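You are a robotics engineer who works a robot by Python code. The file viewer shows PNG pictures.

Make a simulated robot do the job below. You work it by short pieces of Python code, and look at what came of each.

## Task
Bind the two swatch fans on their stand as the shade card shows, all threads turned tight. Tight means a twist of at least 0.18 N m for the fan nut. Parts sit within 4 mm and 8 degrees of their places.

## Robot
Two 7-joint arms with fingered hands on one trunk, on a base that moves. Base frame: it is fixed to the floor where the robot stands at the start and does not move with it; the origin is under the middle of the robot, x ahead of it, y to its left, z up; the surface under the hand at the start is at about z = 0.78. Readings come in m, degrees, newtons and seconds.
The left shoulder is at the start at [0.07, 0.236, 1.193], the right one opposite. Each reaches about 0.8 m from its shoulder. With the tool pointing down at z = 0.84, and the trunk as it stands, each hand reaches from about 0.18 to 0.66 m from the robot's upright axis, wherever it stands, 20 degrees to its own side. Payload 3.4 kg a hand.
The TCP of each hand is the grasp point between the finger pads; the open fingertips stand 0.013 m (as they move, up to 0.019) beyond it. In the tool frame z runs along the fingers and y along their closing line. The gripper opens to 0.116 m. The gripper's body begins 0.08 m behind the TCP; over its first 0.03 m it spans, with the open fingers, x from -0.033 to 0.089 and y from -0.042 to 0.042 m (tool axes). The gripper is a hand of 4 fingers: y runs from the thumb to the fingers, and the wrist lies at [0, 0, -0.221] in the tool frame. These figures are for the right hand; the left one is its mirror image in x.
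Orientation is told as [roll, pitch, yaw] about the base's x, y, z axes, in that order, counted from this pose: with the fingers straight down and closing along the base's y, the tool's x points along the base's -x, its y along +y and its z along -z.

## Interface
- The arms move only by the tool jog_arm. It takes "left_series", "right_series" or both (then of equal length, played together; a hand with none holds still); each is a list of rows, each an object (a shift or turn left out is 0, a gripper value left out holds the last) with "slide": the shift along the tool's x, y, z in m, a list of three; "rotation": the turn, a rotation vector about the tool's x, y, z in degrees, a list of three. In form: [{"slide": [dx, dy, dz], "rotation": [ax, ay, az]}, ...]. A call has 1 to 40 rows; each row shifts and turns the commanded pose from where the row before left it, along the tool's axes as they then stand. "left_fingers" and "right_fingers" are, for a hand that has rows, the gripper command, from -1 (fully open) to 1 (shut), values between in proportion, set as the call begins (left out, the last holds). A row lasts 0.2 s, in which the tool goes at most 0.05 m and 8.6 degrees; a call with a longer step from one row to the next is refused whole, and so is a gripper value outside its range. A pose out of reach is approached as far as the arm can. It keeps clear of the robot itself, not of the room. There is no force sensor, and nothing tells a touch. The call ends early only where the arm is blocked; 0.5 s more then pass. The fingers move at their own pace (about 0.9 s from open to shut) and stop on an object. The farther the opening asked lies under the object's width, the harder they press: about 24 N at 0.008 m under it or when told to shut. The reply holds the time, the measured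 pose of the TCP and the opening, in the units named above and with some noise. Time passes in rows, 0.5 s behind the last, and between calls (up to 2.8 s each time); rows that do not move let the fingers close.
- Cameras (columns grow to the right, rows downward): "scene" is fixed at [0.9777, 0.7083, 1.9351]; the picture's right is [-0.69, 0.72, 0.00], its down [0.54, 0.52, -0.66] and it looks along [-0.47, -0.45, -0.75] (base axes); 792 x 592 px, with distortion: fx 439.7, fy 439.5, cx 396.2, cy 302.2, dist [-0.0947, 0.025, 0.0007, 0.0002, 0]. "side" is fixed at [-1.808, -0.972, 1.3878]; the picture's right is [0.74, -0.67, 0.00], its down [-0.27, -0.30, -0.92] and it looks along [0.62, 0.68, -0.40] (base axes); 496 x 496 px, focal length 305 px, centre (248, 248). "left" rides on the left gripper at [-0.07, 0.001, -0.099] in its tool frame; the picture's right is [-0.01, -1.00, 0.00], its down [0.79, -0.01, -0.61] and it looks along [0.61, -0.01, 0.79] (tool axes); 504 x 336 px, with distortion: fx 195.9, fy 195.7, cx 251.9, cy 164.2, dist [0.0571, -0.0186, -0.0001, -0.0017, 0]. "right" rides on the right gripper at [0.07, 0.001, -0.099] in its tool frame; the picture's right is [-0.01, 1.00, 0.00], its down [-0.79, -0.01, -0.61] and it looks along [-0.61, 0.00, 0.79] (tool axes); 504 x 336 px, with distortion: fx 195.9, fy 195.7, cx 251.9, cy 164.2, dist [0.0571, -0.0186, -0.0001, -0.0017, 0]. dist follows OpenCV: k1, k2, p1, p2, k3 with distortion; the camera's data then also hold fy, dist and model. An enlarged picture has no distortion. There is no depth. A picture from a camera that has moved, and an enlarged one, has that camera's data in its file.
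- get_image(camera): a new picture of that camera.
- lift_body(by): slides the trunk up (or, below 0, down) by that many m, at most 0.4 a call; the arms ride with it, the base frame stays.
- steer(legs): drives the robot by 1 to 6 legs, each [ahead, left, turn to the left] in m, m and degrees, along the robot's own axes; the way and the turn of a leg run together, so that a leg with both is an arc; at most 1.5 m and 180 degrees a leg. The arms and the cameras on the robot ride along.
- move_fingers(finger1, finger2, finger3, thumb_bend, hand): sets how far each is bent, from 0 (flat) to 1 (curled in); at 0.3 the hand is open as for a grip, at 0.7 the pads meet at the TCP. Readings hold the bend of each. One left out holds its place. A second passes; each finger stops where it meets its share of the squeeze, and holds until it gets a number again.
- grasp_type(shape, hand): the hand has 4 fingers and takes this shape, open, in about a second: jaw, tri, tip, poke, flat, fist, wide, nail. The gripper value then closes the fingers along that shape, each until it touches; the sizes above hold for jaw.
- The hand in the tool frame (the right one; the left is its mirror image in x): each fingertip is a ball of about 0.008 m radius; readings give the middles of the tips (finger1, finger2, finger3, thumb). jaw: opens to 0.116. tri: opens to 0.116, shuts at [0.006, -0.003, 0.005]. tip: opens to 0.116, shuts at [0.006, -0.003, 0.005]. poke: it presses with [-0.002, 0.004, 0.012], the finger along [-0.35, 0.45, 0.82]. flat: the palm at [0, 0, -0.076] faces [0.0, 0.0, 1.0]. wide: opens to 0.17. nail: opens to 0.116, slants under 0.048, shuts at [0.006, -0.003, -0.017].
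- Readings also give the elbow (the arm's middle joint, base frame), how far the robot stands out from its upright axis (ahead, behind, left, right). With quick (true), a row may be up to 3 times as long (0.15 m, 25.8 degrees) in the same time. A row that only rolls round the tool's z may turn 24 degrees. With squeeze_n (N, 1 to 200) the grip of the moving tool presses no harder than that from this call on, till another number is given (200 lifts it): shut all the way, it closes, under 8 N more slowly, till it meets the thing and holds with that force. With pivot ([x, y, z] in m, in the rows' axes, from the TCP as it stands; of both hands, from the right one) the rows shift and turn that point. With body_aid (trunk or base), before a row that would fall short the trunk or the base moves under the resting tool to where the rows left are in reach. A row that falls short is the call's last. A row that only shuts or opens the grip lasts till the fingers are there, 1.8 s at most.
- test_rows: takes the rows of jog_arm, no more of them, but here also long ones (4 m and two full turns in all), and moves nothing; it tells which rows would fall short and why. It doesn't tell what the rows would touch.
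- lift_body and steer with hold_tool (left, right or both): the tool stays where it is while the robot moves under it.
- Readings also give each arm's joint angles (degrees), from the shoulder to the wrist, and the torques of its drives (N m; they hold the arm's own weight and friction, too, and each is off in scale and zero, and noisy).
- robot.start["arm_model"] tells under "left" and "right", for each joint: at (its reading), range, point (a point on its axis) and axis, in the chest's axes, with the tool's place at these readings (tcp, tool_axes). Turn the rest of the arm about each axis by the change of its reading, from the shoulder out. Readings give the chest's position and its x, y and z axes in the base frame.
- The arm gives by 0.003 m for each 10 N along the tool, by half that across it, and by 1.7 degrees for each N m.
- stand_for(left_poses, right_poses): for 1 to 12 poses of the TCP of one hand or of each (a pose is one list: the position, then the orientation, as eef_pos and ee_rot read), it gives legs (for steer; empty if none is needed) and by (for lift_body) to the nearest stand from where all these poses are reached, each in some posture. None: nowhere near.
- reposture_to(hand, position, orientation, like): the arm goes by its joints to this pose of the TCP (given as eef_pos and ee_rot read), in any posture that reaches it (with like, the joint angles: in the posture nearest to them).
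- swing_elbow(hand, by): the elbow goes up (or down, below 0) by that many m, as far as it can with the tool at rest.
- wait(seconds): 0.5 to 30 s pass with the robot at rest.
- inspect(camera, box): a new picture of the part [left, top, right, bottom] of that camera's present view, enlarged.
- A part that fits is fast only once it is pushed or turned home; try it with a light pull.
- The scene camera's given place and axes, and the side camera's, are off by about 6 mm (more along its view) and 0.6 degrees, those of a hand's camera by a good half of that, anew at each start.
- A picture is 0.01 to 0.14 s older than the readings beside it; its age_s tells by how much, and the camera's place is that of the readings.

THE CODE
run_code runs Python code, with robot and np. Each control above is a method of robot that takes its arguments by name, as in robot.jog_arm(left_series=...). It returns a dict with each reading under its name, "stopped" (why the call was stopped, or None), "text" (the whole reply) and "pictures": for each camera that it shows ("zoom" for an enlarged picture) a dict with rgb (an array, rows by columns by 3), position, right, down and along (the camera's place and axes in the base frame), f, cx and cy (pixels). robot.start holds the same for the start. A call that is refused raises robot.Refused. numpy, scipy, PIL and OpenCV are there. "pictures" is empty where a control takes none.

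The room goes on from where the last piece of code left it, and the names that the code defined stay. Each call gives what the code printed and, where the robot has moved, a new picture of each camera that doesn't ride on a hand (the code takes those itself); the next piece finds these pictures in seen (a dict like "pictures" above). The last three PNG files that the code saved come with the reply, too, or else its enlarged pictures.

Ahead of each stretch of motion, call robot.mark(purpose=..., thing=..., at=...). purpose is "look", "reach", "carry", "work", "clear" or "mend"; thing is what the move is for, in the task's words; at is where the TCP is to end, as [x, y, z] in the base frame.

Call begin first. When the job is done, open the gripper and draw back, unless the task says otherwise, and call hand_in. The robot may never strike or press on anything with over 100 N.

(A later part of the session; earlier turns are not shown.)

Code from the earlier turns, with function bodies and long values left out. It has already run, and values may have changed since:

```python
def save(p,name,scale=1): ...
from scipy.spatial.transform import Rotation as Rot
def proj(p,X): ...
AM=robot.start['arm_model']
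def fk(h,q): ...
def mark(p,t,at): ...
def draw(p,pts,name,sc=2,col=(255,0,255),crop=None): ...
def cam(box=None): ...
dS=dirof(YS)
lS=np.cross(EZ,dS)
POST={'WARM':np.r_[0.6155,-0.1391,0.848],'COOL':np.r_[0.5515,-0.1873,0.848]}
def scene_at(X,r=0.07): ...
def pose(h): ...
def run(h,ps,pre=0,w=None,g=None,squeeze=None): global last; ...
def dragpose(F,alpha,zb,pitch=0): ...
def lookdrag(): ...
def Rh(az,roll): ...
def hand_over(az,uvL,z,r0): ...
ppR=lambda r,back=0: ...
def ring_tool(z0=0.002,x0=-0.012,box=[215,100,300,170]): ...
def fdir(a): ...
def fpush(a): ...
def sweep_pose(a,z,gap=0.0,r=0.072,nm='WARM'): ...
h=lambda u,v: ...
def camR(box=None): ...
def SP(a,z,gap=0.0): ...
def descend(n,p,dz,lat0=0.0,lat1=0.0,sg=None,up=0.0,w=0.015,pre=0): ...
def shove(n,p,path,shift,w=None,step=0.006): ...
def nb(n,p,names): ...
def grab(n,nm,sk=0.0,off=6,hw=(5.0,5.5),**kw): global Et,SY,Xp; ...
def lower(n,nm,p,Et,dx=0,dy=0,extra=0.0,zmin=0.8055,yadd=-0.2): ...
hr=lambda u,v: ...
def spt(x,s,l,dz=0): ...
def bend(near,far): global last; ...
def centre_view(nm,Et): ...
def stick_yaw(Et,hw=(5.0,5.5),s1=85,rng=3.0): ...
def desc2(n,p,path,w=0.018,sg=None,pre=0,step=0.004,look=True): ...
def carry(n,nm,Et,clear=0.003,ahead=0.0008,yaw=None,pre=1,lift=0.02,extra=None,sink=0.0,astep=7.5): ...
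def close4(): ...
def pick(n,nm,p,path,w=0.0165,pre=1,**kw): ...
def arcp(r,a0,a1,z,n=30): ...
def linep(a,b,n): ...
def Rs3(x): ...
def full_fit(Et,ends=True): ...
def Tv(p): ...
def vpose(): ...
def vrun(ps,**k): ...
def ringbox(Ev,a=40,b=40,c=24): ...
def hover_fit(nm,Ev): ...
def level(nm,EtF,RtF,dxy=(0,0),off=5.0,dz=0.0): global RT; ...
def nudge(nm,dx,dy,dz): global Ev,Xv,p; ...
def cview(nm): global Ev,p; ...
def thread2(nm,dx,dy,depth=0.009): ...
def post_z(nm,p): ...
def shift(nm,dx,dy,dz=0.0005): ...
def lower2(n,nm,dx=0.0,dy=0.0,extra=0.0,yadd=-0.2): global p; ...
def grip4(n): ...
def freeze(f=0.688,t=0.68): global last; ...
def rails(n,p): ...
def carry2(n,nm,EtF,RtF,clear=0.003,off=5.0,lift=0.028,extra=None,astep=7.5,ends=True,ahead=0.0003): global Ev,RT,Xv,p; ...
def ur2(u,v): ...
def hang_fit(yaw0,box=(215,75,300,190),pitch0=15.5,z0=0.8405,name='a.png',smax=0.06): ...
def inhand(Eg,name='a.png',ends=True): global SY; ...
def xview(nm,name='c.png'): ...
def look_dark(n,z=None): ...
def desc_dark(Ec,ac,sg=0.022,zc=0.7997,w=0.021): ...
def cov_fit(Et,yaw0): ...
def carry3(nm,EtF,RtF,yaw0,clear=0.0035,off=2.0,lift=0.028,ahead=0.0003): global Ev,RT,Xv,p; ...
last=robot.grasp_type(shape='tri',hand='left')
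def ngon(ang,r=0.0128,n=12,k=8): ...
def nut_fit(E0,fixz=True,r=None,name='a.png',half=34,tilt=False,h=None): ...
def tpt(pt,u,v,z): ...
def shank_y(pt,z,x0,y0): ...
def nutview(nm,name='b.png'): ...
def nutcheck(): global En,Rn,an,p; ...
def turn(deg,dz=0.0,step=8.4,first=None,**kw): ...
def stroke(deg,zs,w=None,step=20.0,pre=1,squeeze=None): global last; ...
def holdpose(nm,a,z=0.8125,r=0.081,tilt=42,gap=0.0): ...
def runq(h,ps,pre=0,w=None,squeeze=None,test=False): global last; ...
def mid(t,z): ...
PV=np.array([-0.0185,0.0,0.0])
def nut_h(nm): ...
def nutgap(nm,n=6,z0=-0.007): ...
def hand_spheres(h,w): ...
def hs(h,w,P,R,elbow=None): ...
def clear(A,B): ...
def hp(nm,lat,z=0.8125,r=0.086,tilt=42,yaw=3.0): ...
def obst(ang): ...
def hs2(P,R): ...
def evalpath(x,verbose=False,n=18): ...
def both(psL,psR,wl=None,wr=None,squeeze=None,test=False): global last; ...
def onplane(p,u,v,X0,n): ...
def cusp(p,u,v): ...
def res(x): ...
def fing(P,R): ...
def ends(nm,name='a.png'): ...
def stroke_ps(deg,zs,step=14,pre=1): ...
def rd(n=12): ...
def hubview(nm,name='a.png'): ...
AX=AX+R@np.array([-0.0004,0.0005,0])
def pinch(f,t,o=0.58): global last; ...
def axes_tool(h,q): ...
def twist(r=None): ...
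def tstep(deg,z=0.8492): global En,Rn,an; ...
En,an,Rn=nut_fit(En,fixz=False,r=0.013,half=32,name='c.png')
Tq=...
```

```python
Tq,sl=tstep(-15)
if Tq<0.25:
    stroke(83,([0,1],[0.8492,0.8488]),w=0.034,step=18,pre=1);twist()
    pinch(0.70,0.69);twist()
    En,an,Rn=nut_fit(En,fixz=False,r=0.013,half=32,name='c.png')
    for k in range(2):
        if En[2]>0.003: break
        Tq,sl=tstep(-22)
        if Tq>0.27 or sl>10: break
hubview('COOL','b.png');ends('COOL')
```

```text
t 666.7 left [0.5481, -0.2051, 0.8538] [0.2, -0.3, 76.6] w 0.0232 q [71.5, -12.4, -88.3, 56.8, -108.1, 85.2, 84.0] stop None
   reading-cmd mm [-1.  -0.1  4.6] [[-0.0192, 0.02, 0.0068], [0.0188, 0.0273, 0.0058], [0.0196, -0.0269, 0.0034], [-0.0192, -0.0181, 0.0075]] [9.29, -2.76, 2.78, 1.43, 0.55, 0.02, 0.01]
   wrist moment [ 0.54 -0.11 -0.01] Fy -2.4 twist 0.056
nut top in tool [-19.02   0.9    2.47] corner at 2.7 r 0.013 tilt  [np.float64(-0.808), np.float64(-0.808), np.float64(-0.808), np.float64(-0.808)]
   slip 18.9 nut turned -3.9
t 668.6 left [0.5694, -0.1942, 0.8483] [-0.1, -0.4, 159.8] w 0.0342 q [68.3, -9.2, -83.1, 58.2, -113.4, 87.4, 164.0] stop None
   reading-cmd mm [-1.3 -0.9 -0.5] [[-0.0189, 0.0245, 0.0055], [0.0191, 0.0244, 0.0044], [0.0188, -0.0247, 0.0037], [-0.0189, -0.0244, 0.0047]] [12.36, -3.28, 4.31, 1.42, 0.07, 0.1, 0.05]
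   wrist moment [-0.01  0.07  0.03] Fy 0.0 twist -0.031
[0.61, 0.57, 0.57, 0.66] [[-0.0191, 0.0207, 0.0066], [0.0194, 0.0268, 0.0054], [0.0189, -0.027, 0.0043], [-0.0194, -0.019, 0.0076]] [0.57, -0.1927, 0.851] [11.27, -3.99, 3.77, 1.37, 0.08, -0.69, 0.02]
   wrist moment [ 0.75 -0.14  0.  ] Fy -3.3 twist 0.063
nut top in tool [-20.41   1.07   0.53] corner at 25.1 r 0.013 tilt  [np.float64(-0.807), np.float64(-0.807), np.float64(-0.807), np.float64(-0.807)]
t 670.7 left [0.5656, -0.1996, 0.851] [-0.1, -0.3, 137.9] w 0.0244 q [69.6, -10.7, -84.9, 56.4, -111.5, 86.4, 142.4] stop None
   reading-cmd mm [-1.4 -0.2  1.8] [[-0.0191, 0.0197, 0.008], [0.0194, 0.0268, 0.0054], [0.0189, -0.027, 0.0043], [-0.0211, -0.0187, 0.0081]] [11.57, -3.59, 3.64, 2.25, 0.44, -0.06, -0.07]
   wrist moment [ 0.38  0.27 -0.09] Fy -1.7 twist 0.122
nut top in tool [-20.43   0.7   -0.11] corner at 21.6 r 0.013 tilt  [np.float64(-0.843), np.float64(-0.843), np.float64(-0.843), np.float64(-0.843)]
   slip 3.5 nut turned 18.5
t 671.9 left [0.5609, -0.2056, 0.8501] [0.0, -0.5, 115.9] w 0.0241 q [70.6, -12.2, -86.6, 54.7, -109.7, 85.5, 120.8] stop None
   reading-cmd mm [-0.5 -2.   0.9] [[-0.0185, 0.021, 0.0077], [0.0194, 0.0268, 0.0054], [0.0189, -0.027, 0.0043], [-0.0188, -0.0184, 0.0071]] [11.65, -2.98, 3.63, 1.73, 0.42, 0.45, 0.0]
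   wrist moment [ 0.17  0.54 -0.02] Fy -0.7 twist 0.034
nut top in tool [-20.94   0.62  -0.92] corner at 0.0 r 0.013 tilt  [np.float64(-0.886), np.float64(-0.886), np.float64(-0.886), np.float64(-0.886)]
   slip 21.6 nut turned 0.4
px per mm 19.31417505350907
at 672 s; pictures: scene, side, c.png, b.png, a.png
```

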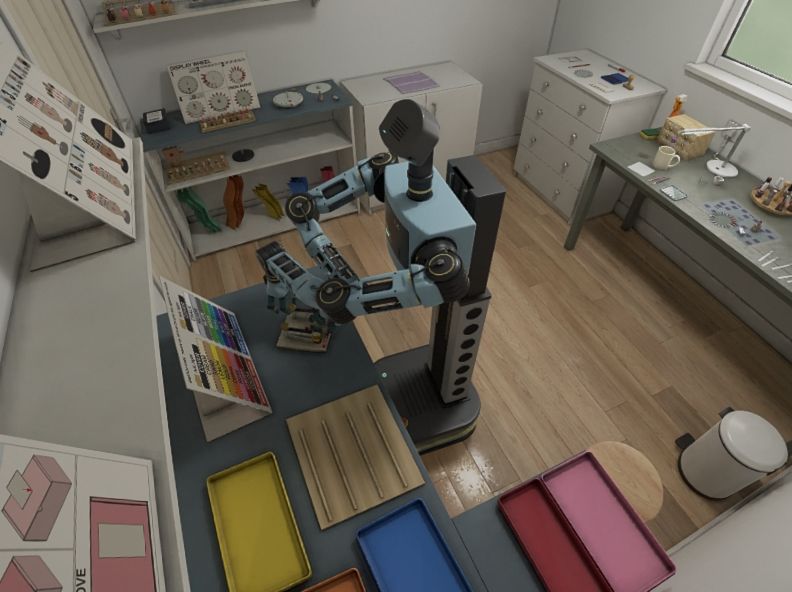

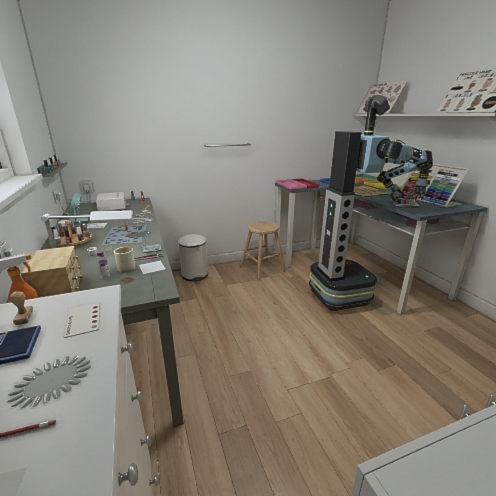

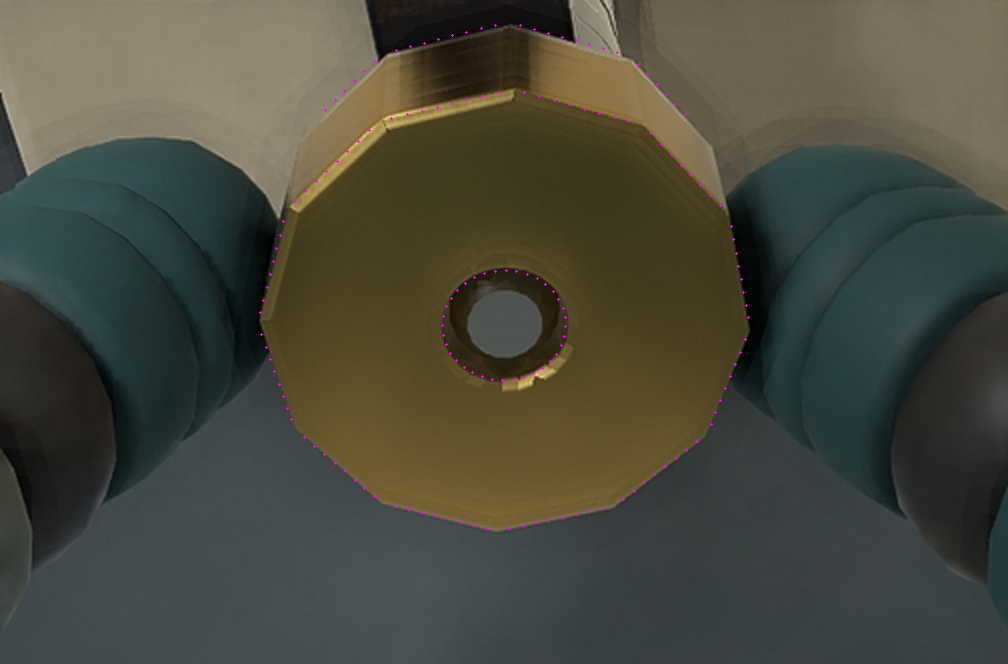

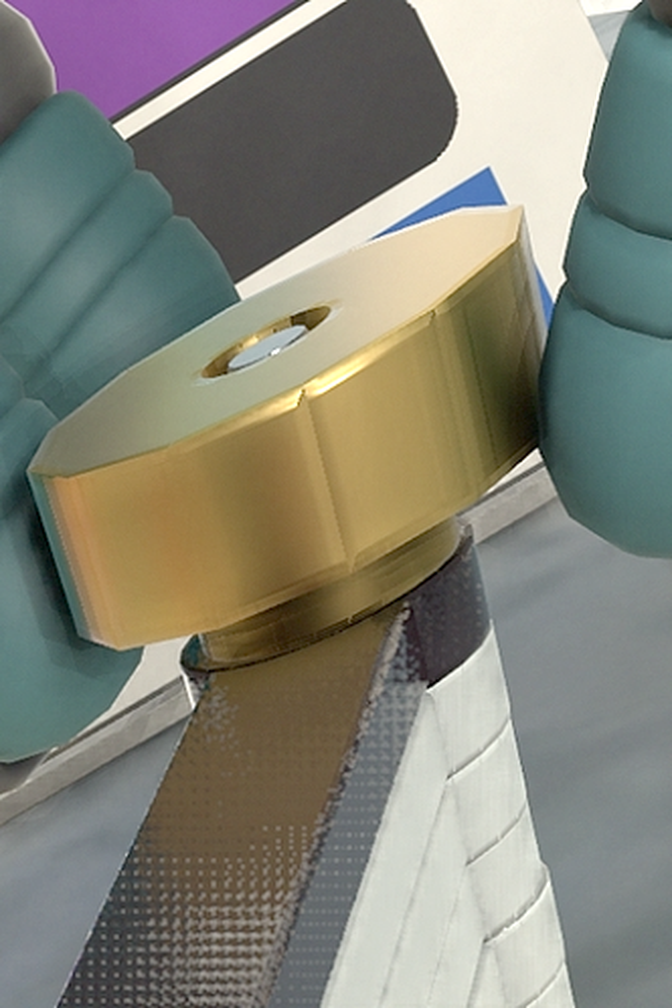

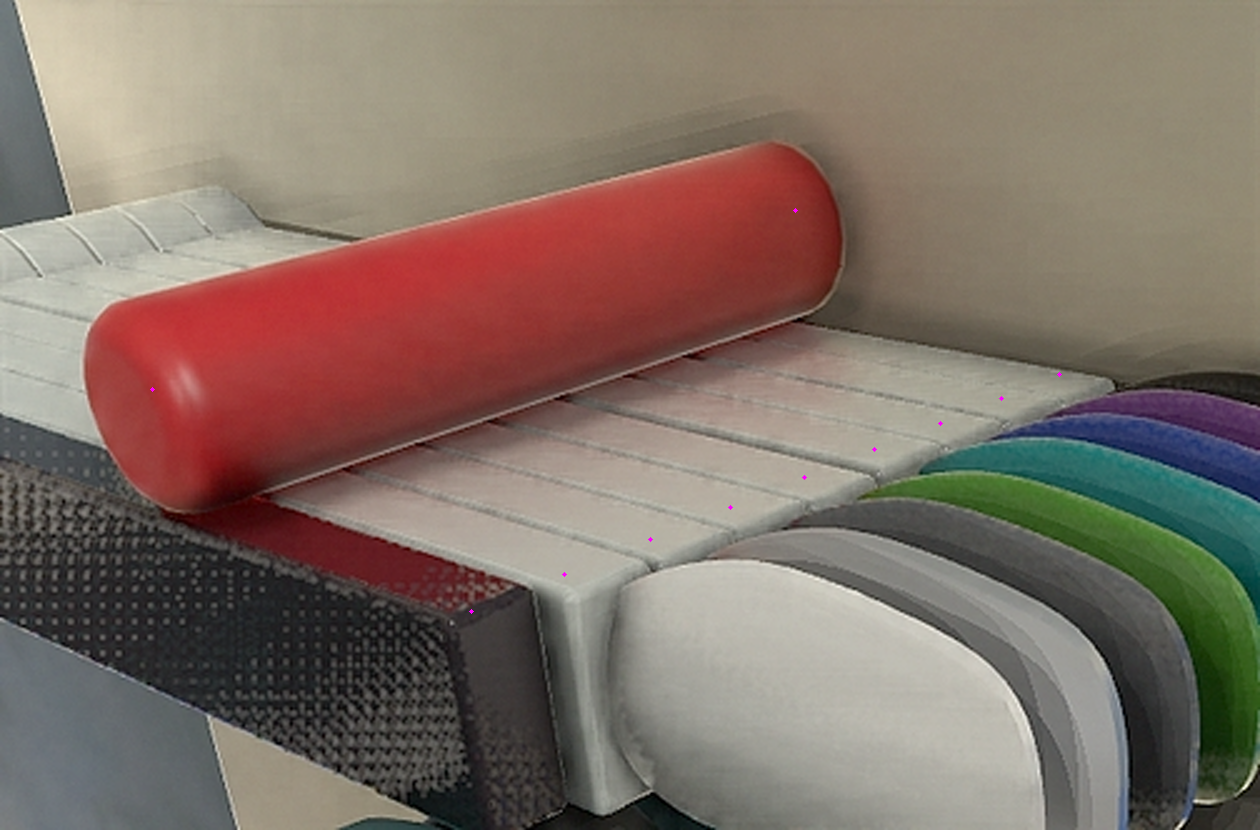

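```python
P,R=pose('left');AX=AX+R@np.array([-0.0012,0.0,0]);Q=np.r_[AX[:2],0.8486]-R@PV
mark('work','fan nut',Q)
run('left',[(Q,R)]*3,w=0.018,squeeze=13);print(last['left_bend'],last['left_fingertips'],last['left_joint torques']);twist()
En,an,Rn=nut_fit(En,fixz=False,r=0.013,half=32,name='c.png');hubview('COOL','b.png')
```

```text
t 673.1 left [0.5585, -0.2023, 0.8491] [0.0, -0.5, 115.9] w 0.0181 q [70.4, -11.9, -86.7, 55.5, -109.8, 85.4, 121.1] stop None
   reading-cmd mm [-2.4  0.2  0.5] rows 3
[0.62, 0.68, 0.67, 0.63] [[-0.0189, 0.0201, 0.0047], [0.0194, 0.0114, 0.0024], [0.019, -0.0129, 0.0028], [-0.0185, -0.0189, 0.004]] [12.63, -3.05, 4.52, 1.47, 0.15, 0.2, 0.04]
   wrist moment [0.06 0.19 0.02] Fy -0.3 twist -0.015
nut top in tool [-18.93   0.1   -2.44] corner at 28.5 r 0.013 tilt  [np.float64(-0.881), np.float64(-0.881), np.float64(-0.881), np.float64(-0.881)]
at 673 s; pictures: scene, side, c.png, b.png
```

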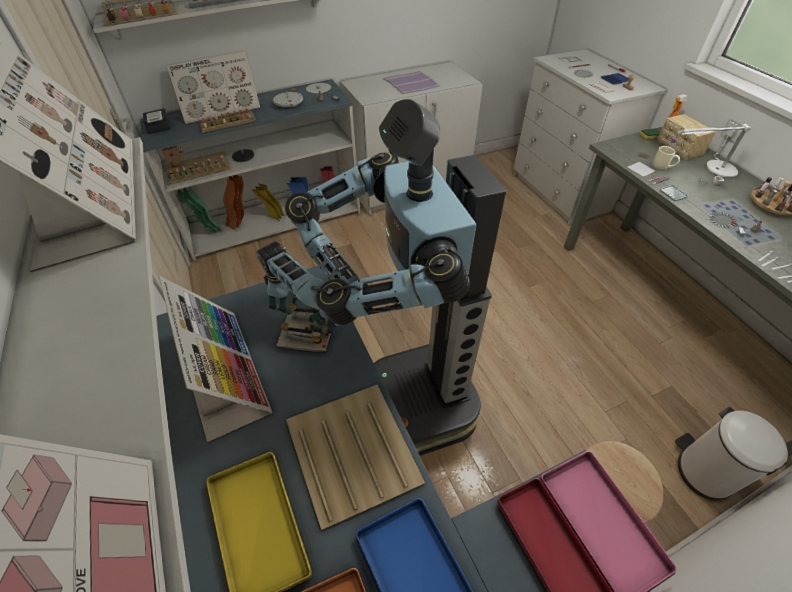

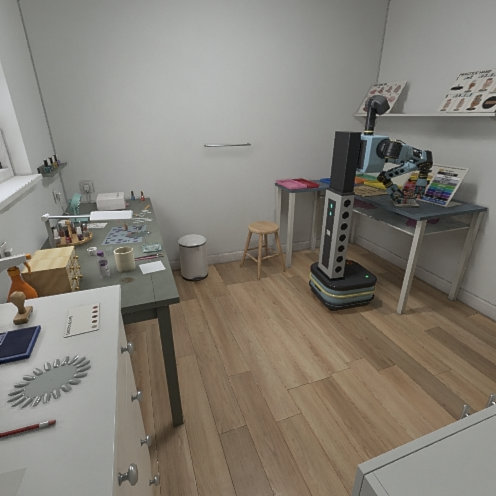

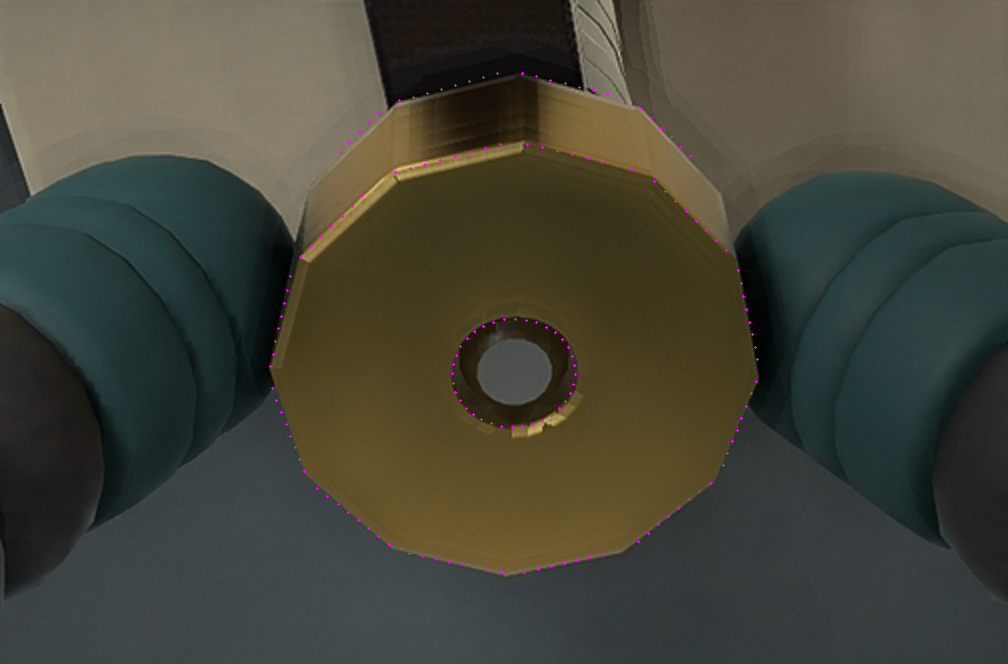

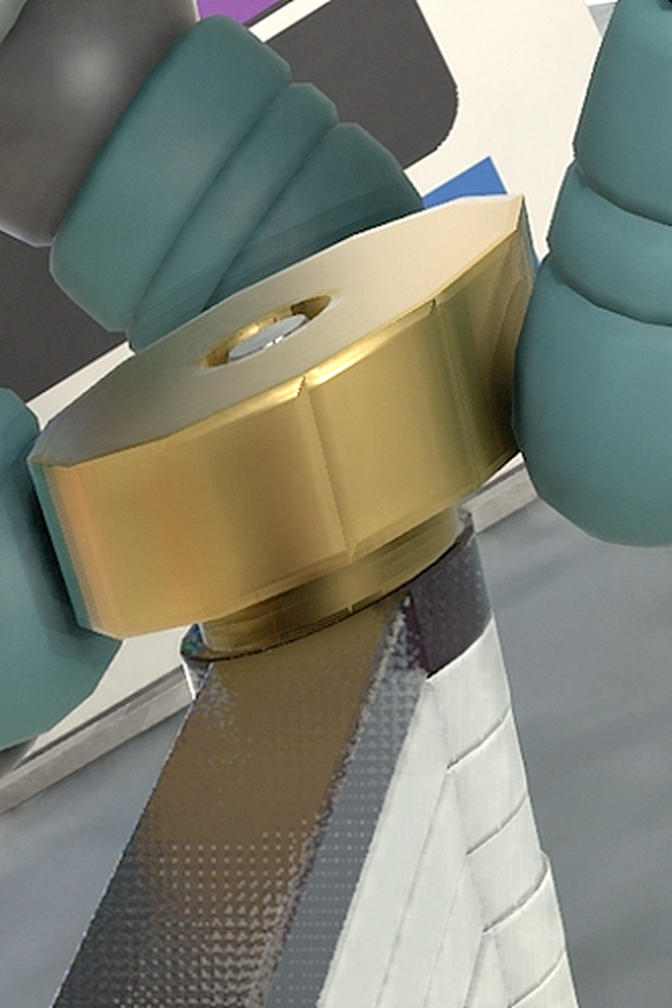

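```python
Tq,sl=tstep(-12,z=0.8488)
if En[2]<0.002: Tq,sl=tstep(-12,z=0.8488)
hubview('COOL','b.png');ends('COOL')
```

```text
t 674.3 left [0.5556, -0.203, 0.8491] [0.1, -0.5, 103.7] w 0.019 q [70.9, -12.1, -87.7, 55.8, -109.0, 85.1, 109.7] stop None
   reading-cmd mm [-1.6  0.9  0.3] [[-0.0189, 0.0201, 0.0047], [0.019, 0.0154, 0.0036], [0.0187, -0.0162, 0.0039], [-0.0198, -0.0194, 0.0045]] [12.22, -2.53, 4.26, 1.6, 0.11, 0.2, 0.06]
   wrist moment [0.06 0.16 0.04] Fy -0.3 twist -0.035
nut top in tool [-18.41   0.23  -1.67] corner at 17.8 r 0.013 tilt  [np.float64(-0.887), np.float64(-0.887), np.float64(-0.887), np.float64(-0.887)]
   slip 10.7 nut turned 1.3
t 675.5 left [0.5504, -0.2039, 0.8481] [0.2, -0.6, 91.7] w 0.0183 q [71.3, -12.5, -88.5, 55.7, -108.0, 84.8, 98.2] stop None
   reading-cmd mm [-3.   0.5 -0.7] [[-0.0196, 0.0214, 0.0063], [0.019, 0.0154, 0.0036], [0.0191, -0.0144, 0.0043], [-0.0187, -0.0197, 0.0043]] [12.22, -3.96, 4.32, 1.51, -0.01, -0.44, -0.02]
   wrist moment [ 0.07 -0.51 -0.04] Fy -0.3 twist 0.046
nut top in tool [-17.76   0.14  -1.36] corner at 6.1 r 0.013 tilt  [np.float64(-0.87), np.float64(-0.87), np.float64(-0.87), np.float64(-0.87)]
   slip 11.7 nut turned 0.3
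px per mm 19.325818977678246
at 675 s; pictures: scene, side, c.png, b.png, a.png
```

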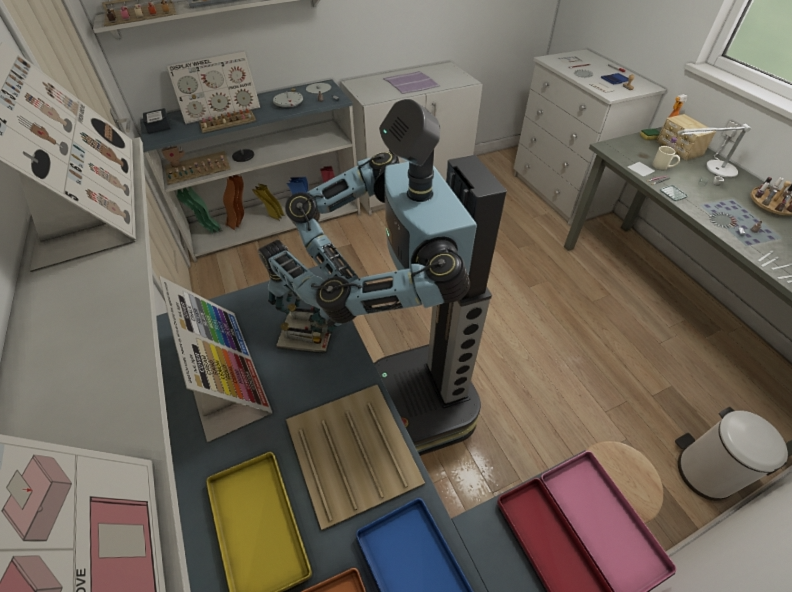

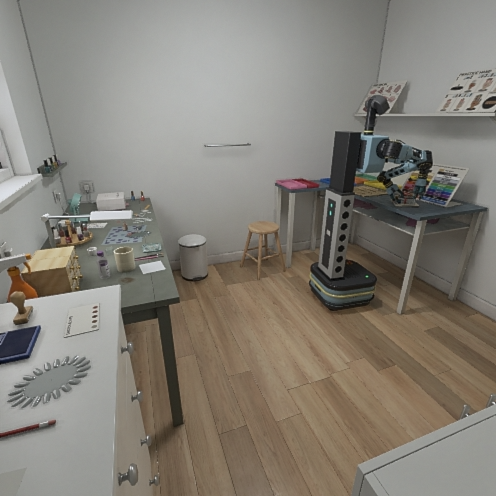

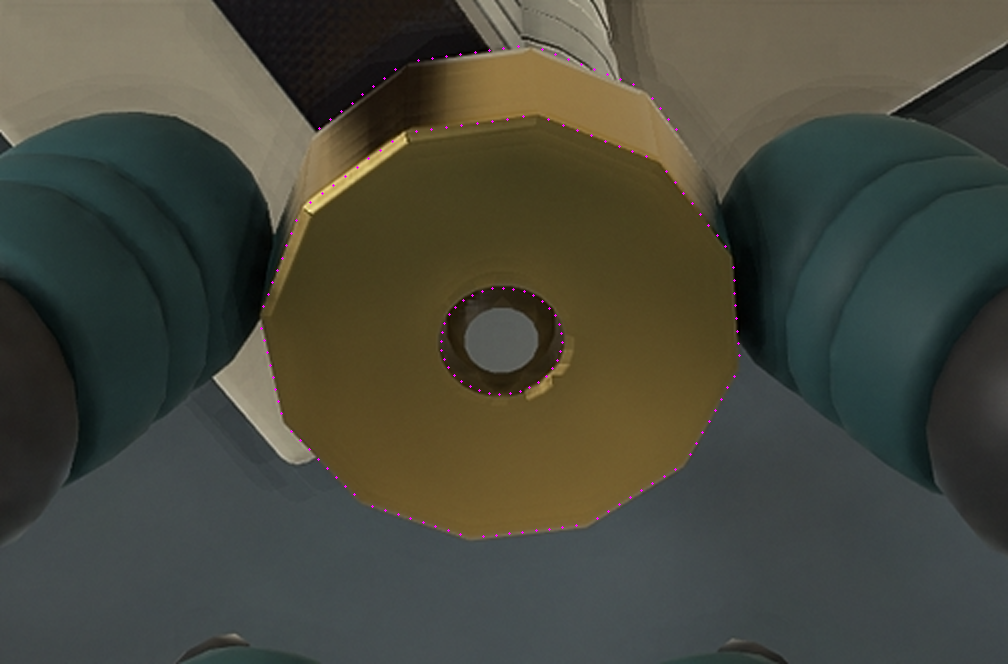

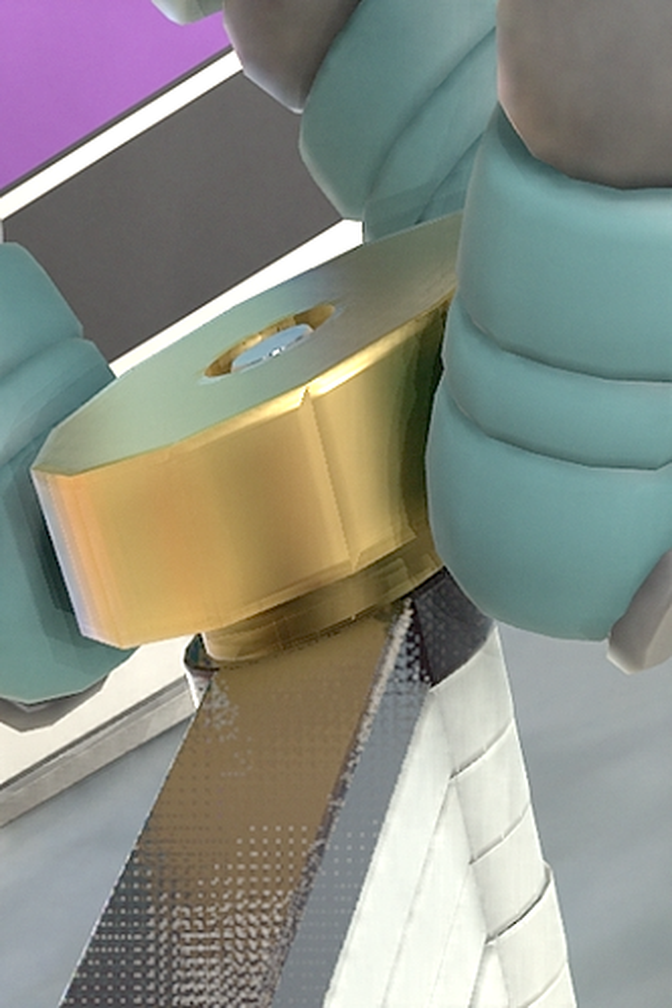

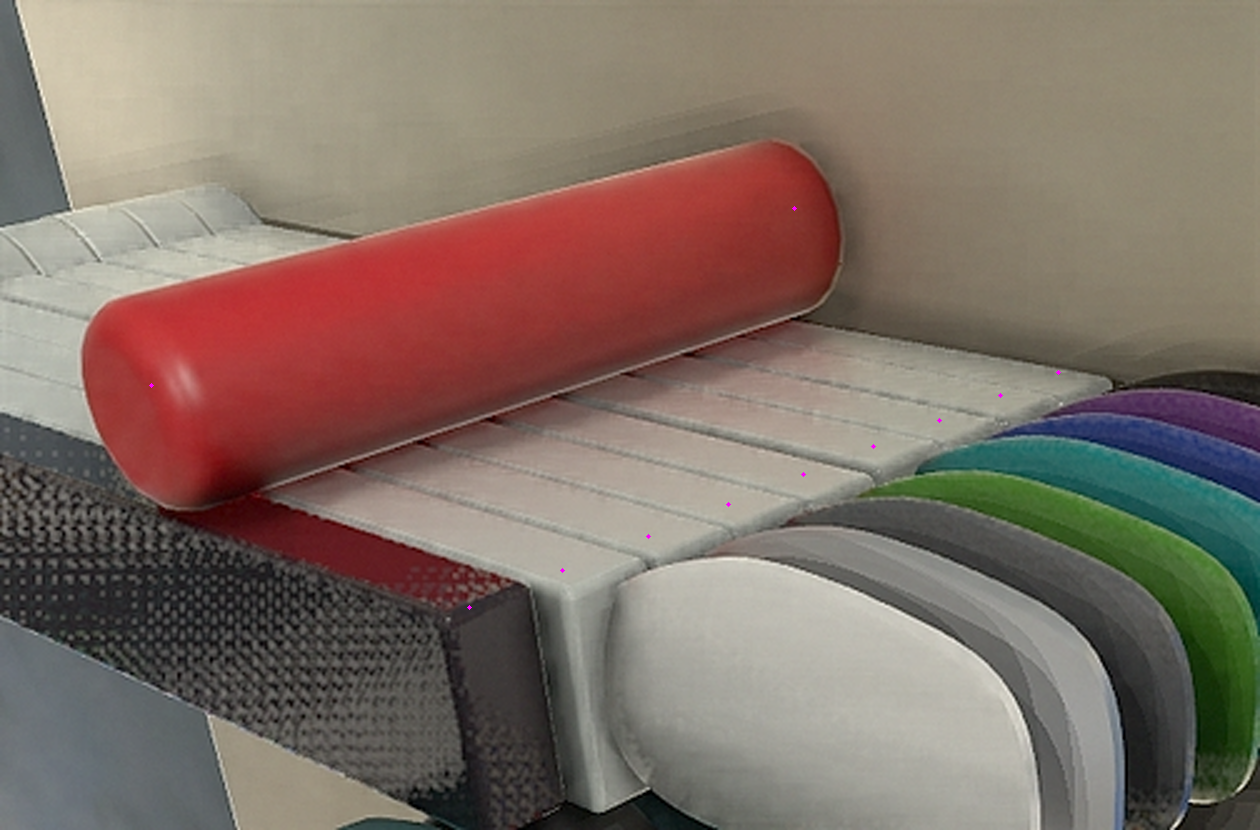

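```python
P,R=pose('left');AX=AX+R@np.array([0.0005,0.0,0])
mark('work','fan nut',np.r_[AX[:2],0.8462])
stroke(68,([0,0.3,1],[0.8488,0.848,0.8462]),w=0.034,step=18,pre=1)
En,an,Rn=nut_fit(np.array([-0.0187,0,-0.004]),fixz=False,r=0.013,half=32,name='a.png')
P,R=pose('left');run('left',[(P,R)]*4,g=1.0,squeeze=20);print(last['left_bend'],last['left_fingertips'],last['left_joint torques']);twist()
En,an,Rn=nut_fit(En,fixz=False,r=0.013,half=32,name='c.png');hubview('COOL','b.png');save(cam([130,40,370,220]),'a.png',2)
```

```text
t 677.8 left [0.5698, -0.1937, 0.8459] [-0.2, -0.4, 159.6] w 0.0344 q [67.5, -9.4, -82.4, 58.0, -114.6, 87.8, 163.7] stop None
   reading-cmd mm [-0.4 -1.  -0.3] [[-0.0186, 0.0248, 0.0051], [0.0196, 0.0245, 0.0053], [0.019, -0.025, 0.0048], [-0.019, -0.0247, 0.004]] [12.21, -3.45, 4.24, 1.8, 0.04, 0.13, 0.05]
nut top in tool [-19.39  -0.33  -4.04] corner at 15.0 r 0.013 tilt  [np.float64(-0.755), np.float64(-0.755), np.float64(-0.755), np.float64(-0.755)]
t 679.3 left [0.569, -0.1925, 0.848] [-0.3, -0.5, 159.3] w 0.0089 q [67.6, -9.4, -82.3, 57.9, -114.4, 87.9, 163.3] stop None
   reading-cmd mm [-1.2  0.2  1.8] rows 4
[0.61, 0.71, 0.67, 0.65] [[-0.0185, 0.0207, 0.0073], [0.0184, 0.0079, 0.0048], [0.0189, -0.0128, 0.0042], [-0.0195, -0.0188, 0.0062]] [11.04, -3.35, 4.0, 1.93, 0.09, -0.5, 0.09]
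   wrist moment [ 0.57 -0.08  0.07] Fy -2.5 twist -0.022
nut top in tool [-19.06   0.39  -2.96] corner at 14.2 r 0.013 tilt  [np.float64(-0.756), np.float64(-0.756), np.float64(-0.756), np.float64(-0.756)]
at 679 s; pictures: scene, side, c.png, b.png, a.png
```

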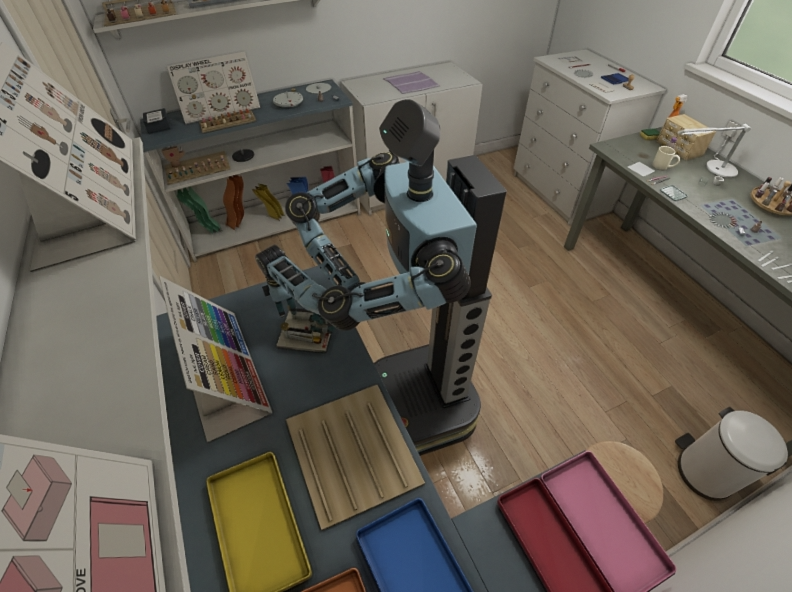

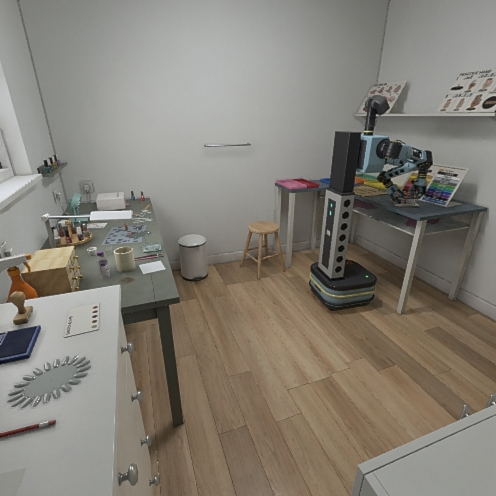

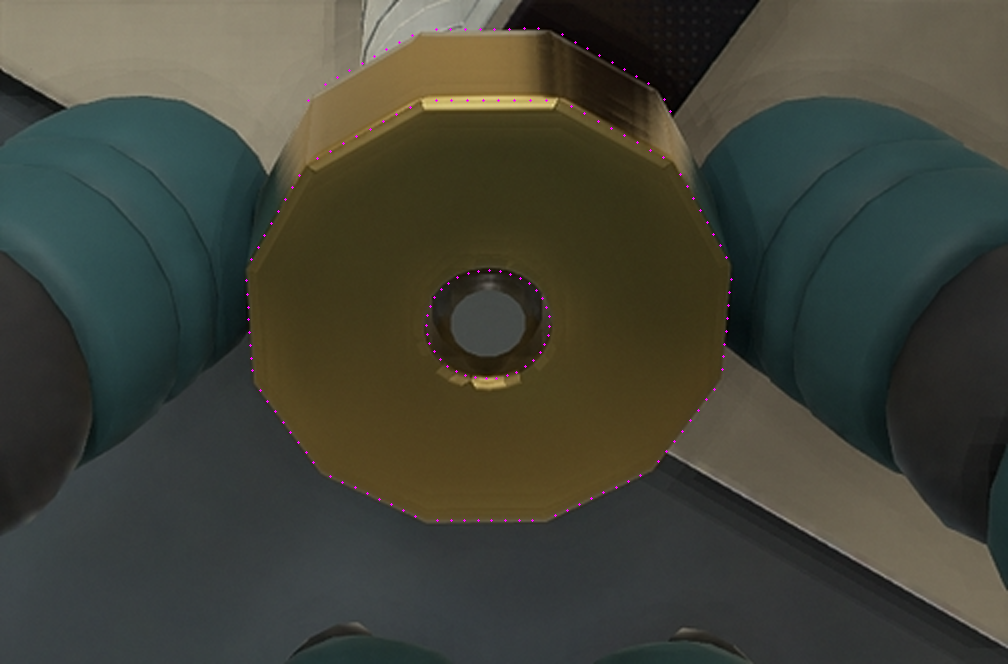

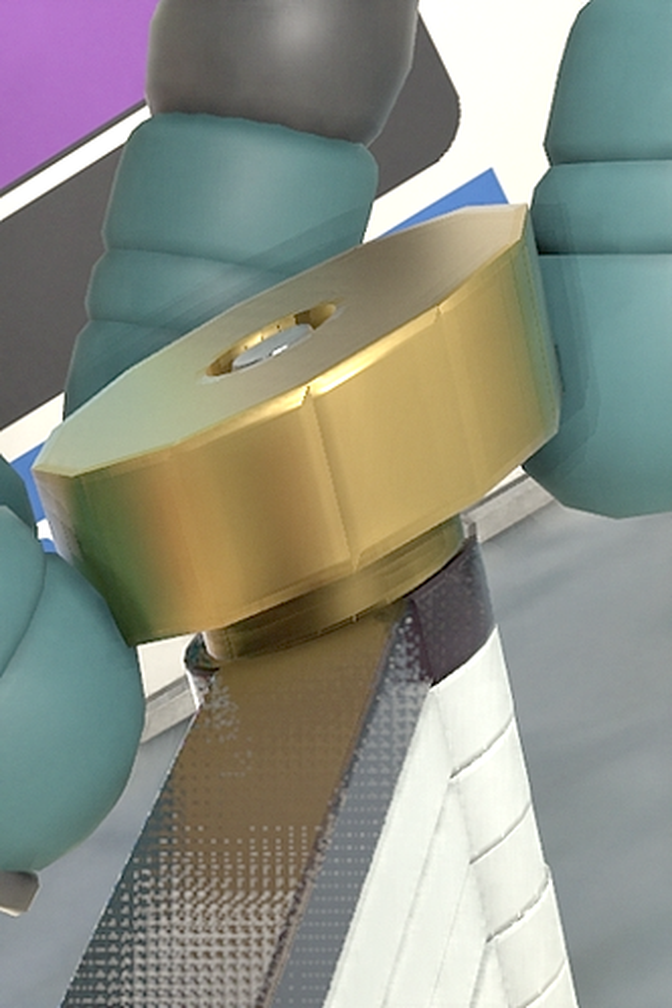

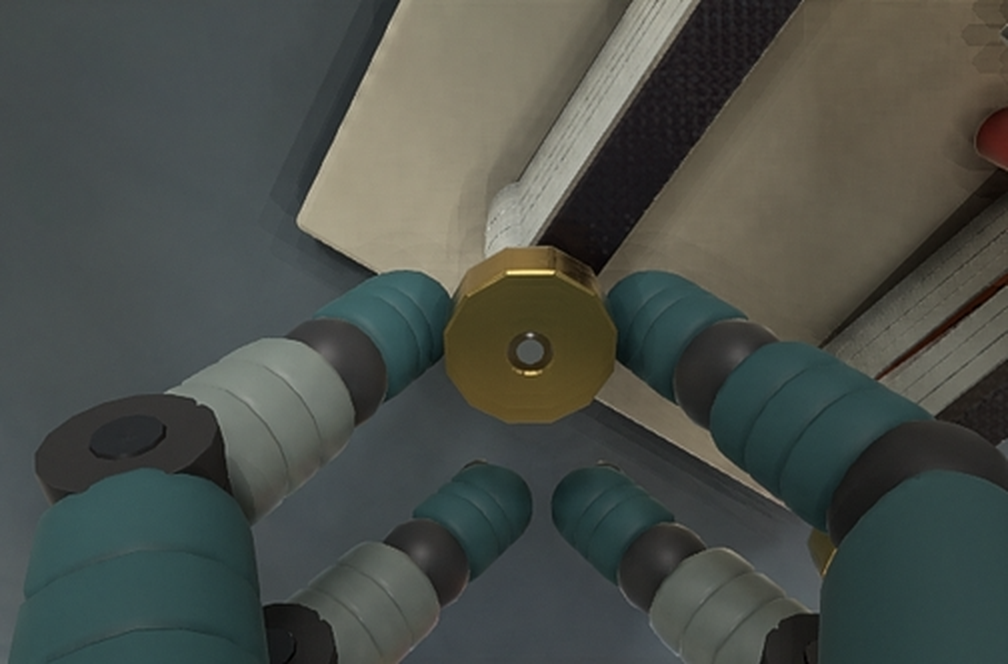

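```python
P,R=pose('left');run('left',[(P,R)]*2,g=1.0,squeeze=200);print(last['left_bend'],last['left_fingertips'],last['left_joint torques']);twist()
En,an,Rn=nut_fit(En,fixz=False,r=0.013,half=32,name='c.png')
for k in range(3):
    if En[2]>0.0: break
    Tq,sl=tstep(-10,z=0.8462)
    if Tq>0.3: break
hubview('COOL','b.png');ends('COOL')
```

```text
t 680.3 left [0.5694, -0.1923, 0.8463] [-0.3, -0.6, 159.2] w 0.0017 q [67.5, -9.3, -82.4, 58.0, -114.4, 88.0, 163.2] stop None
   reading-cmd mm [-0.8  0.4  0.1] rows 2
[0.61, 0.72, 0.66, 0.68] [[-0.0194, 0.0199, 0.0071], [0.019, 0.0043, 0.0049], [0.019, -0.0137, 0.0041], [-0.0186, -0.0181, 0.0085]] [11.49, -4.04, 4.3, 2.11, 0.17, -0.87, 0.16]
   wrist moment [ 0.95 -0.11  0.14] Fy -4.2 twist -0.06
nut top in tool [-19.2    1.17  -3.32] corner at 14.2 r 0.013 tilt  [np.float64(-0.762), np.float64(-0.762), np.float64(-0.762), np.float64(-0.762)]
t 681.5 left [0.5675, -0.1941, 0.8421] [-0.4, 0.0, 149.6] w 0.0026 q [67.8, -9.8, -83.7, 57.5, -114.1, 86.9, 154.1] stop None
   reading-cmd mm [-1.3  1.6 -4.1] [[-0.0194, 0.0167, 0.0063], [0.0185, 0.002, 0.0036], [0.0188, -0.0135, 0.0037], [-0.0191, -0.0143, 0.0076]] [16.28, -5.99, 7.15, 3.89, 0.42, -0.56, -0.03]
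   wrist moment [ 0.75  0.11 -0.05] Fy -3.3 twist 0.113
nut top in tool [-19.46   1.72  -8.14] corner at 3.6 r 0.013 tilt  [np.float64(-0.795), np.float64(-0.794), np.float64(-0.794), np.float64(-0.794)]
   slip 10.5 nut turned -0.5
t 682.9 left [0.5647, -0.1972, 0.842] [-0.6, 0.0, 140.5] w 0.0001 q [68.2, -10.6, -84.7, 56.9, -113.5, 86.3, 145.4] stop None
   reading-cmd mm [-2.3  1.1 -4.2] [[-0.0181, 0.0171, 0.0088], [0.0188, 0.0061, 0.0051], [0.019, -0.009, 0.0048], [-0.022, -0.0116, 0.0055]] [18.9, -4.78, 7.97, 2.8, -0.36, -0.55, -0.56]
   wrist moment [ 0.33 -0.62 -0.58] Fy -1.4 twist 0.607
nut top in tool [-19.72   2.47  -9.01] corner at 26.2 r 0.013 tilt  [np.float64(-0.841), np.float64(-0.841), np.float64(-0.841), np.float64(-0.841)]
   slip 7.4 nut turned 2.6
px per mm 19.269224489861227
at 683 s; pictures: scene, side, c.png, b.png, a.png
```

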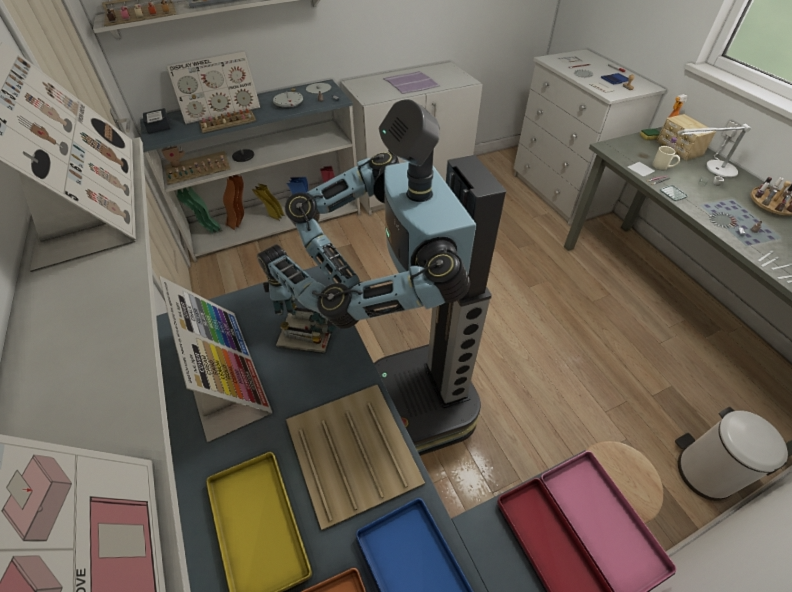

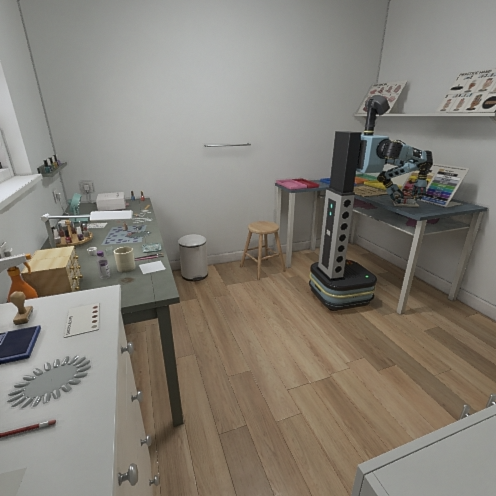

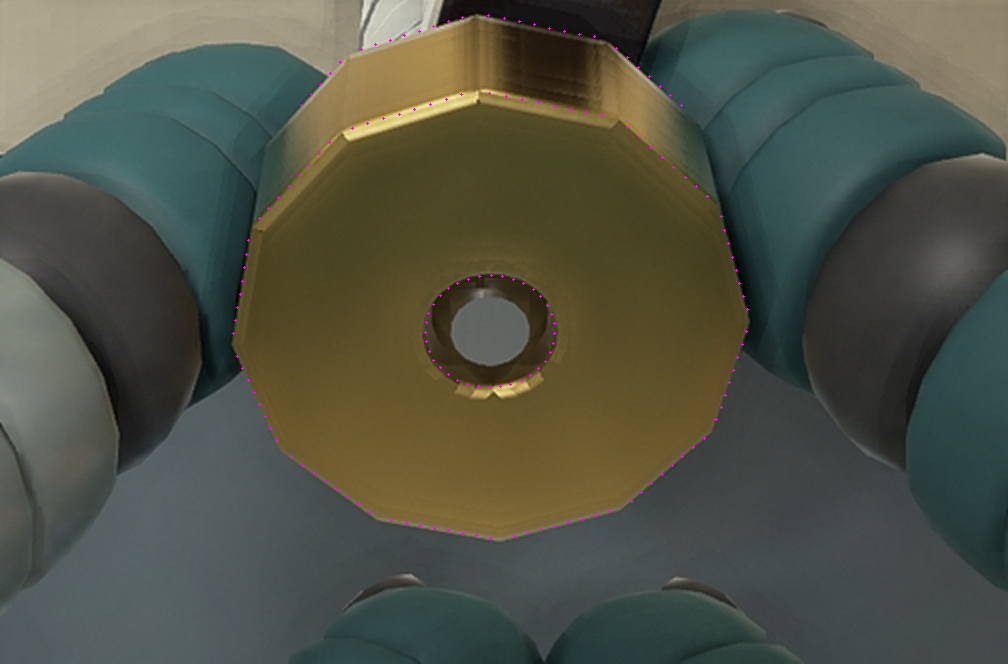

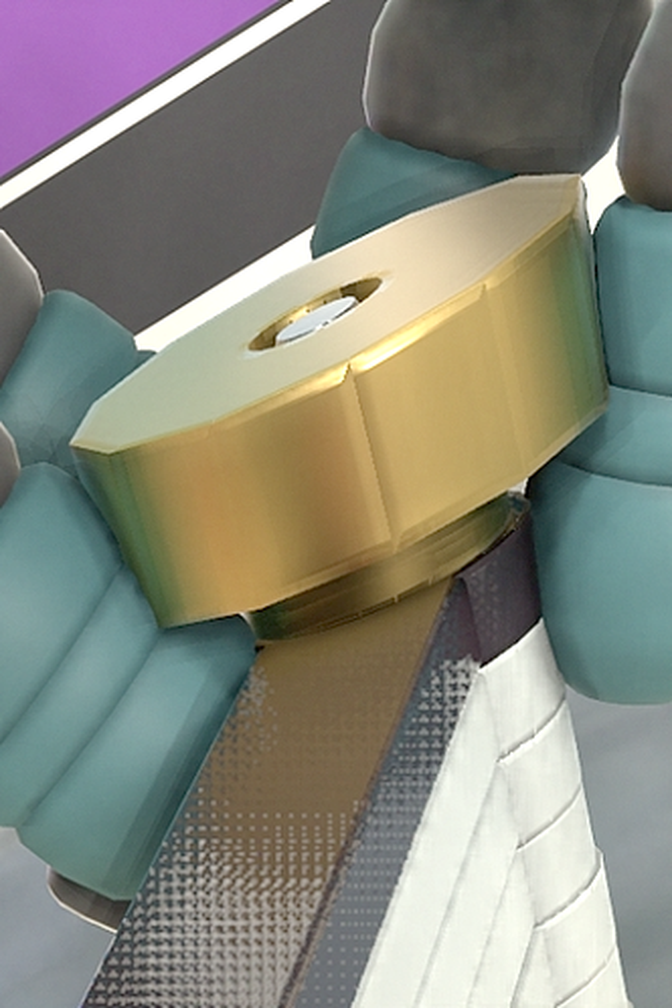

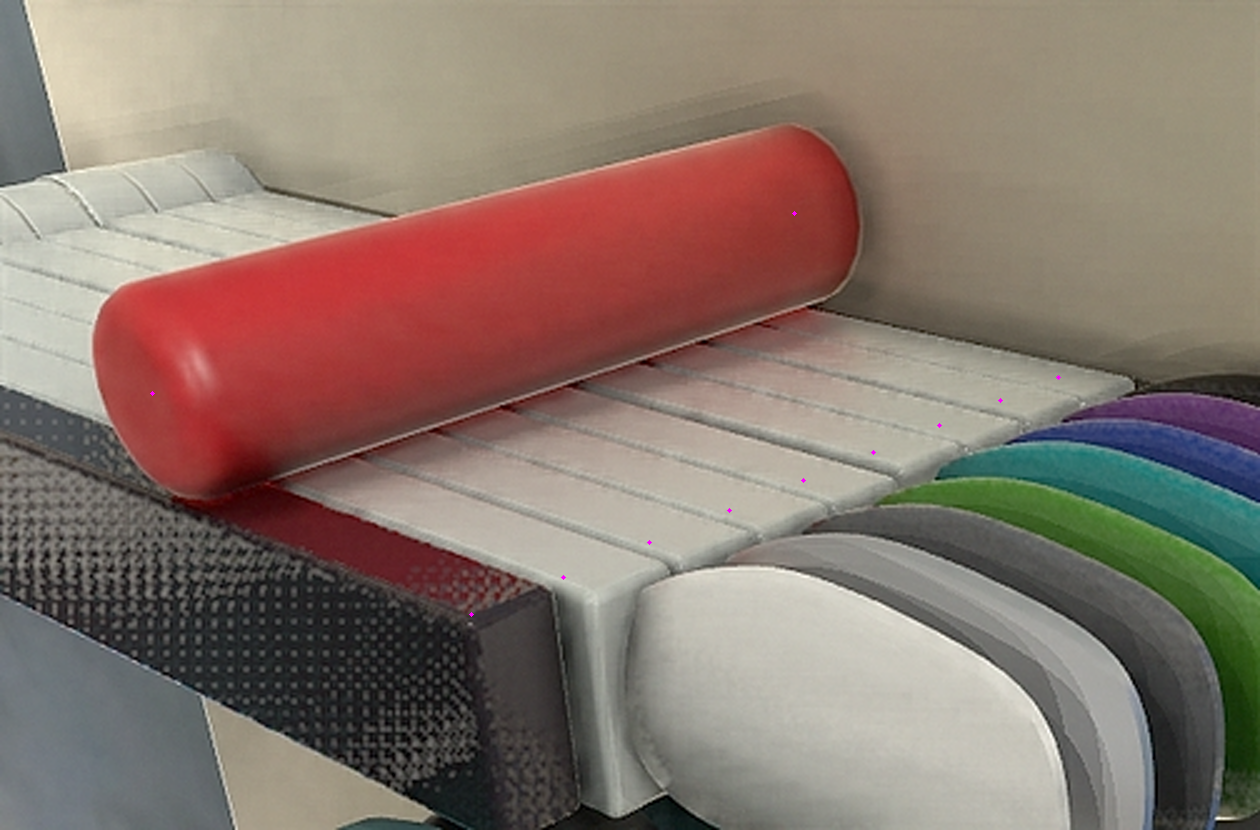

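```python
print(last['right_joint torques'],last['right_eef_pos'],last['right_ee_rot'],last['chest position'],last['right_fingertips'])
ps=scene_at(np.r_[0.56,-0.13,0.81],0.085)
K=[POST['WARM']+[0,0,0.002],POST['COOL']+[0,0,0.002]]+[np.r_[(POST[n_]+0.066*dS+0.0108*lS)[:2],0.836] for n_ in('COOL','WARM')]
draw(ps,proj(ps,np.array(K)),'c.png',sc=1.5);save(cam(),'a.png',2);save(camR(),'b.png',2)
```

```text
[10.29, -0.44, 4.38, 1.7, -0.05, -0.63, -0.05] [0.524, -0.097, 0.8135] [-42.1, 0.0, 33.9] [0.2087, 0.1097, 1.1927] [[0.0188, 0.0104, 0.006], [-0.0191, 0.0096, 0.0057], [-0.0189, -0.0045, 0.0041], [0.0175, -0.0051, 0.0041]]
at 683 s; pictures: c.png, a.png, b.png
```

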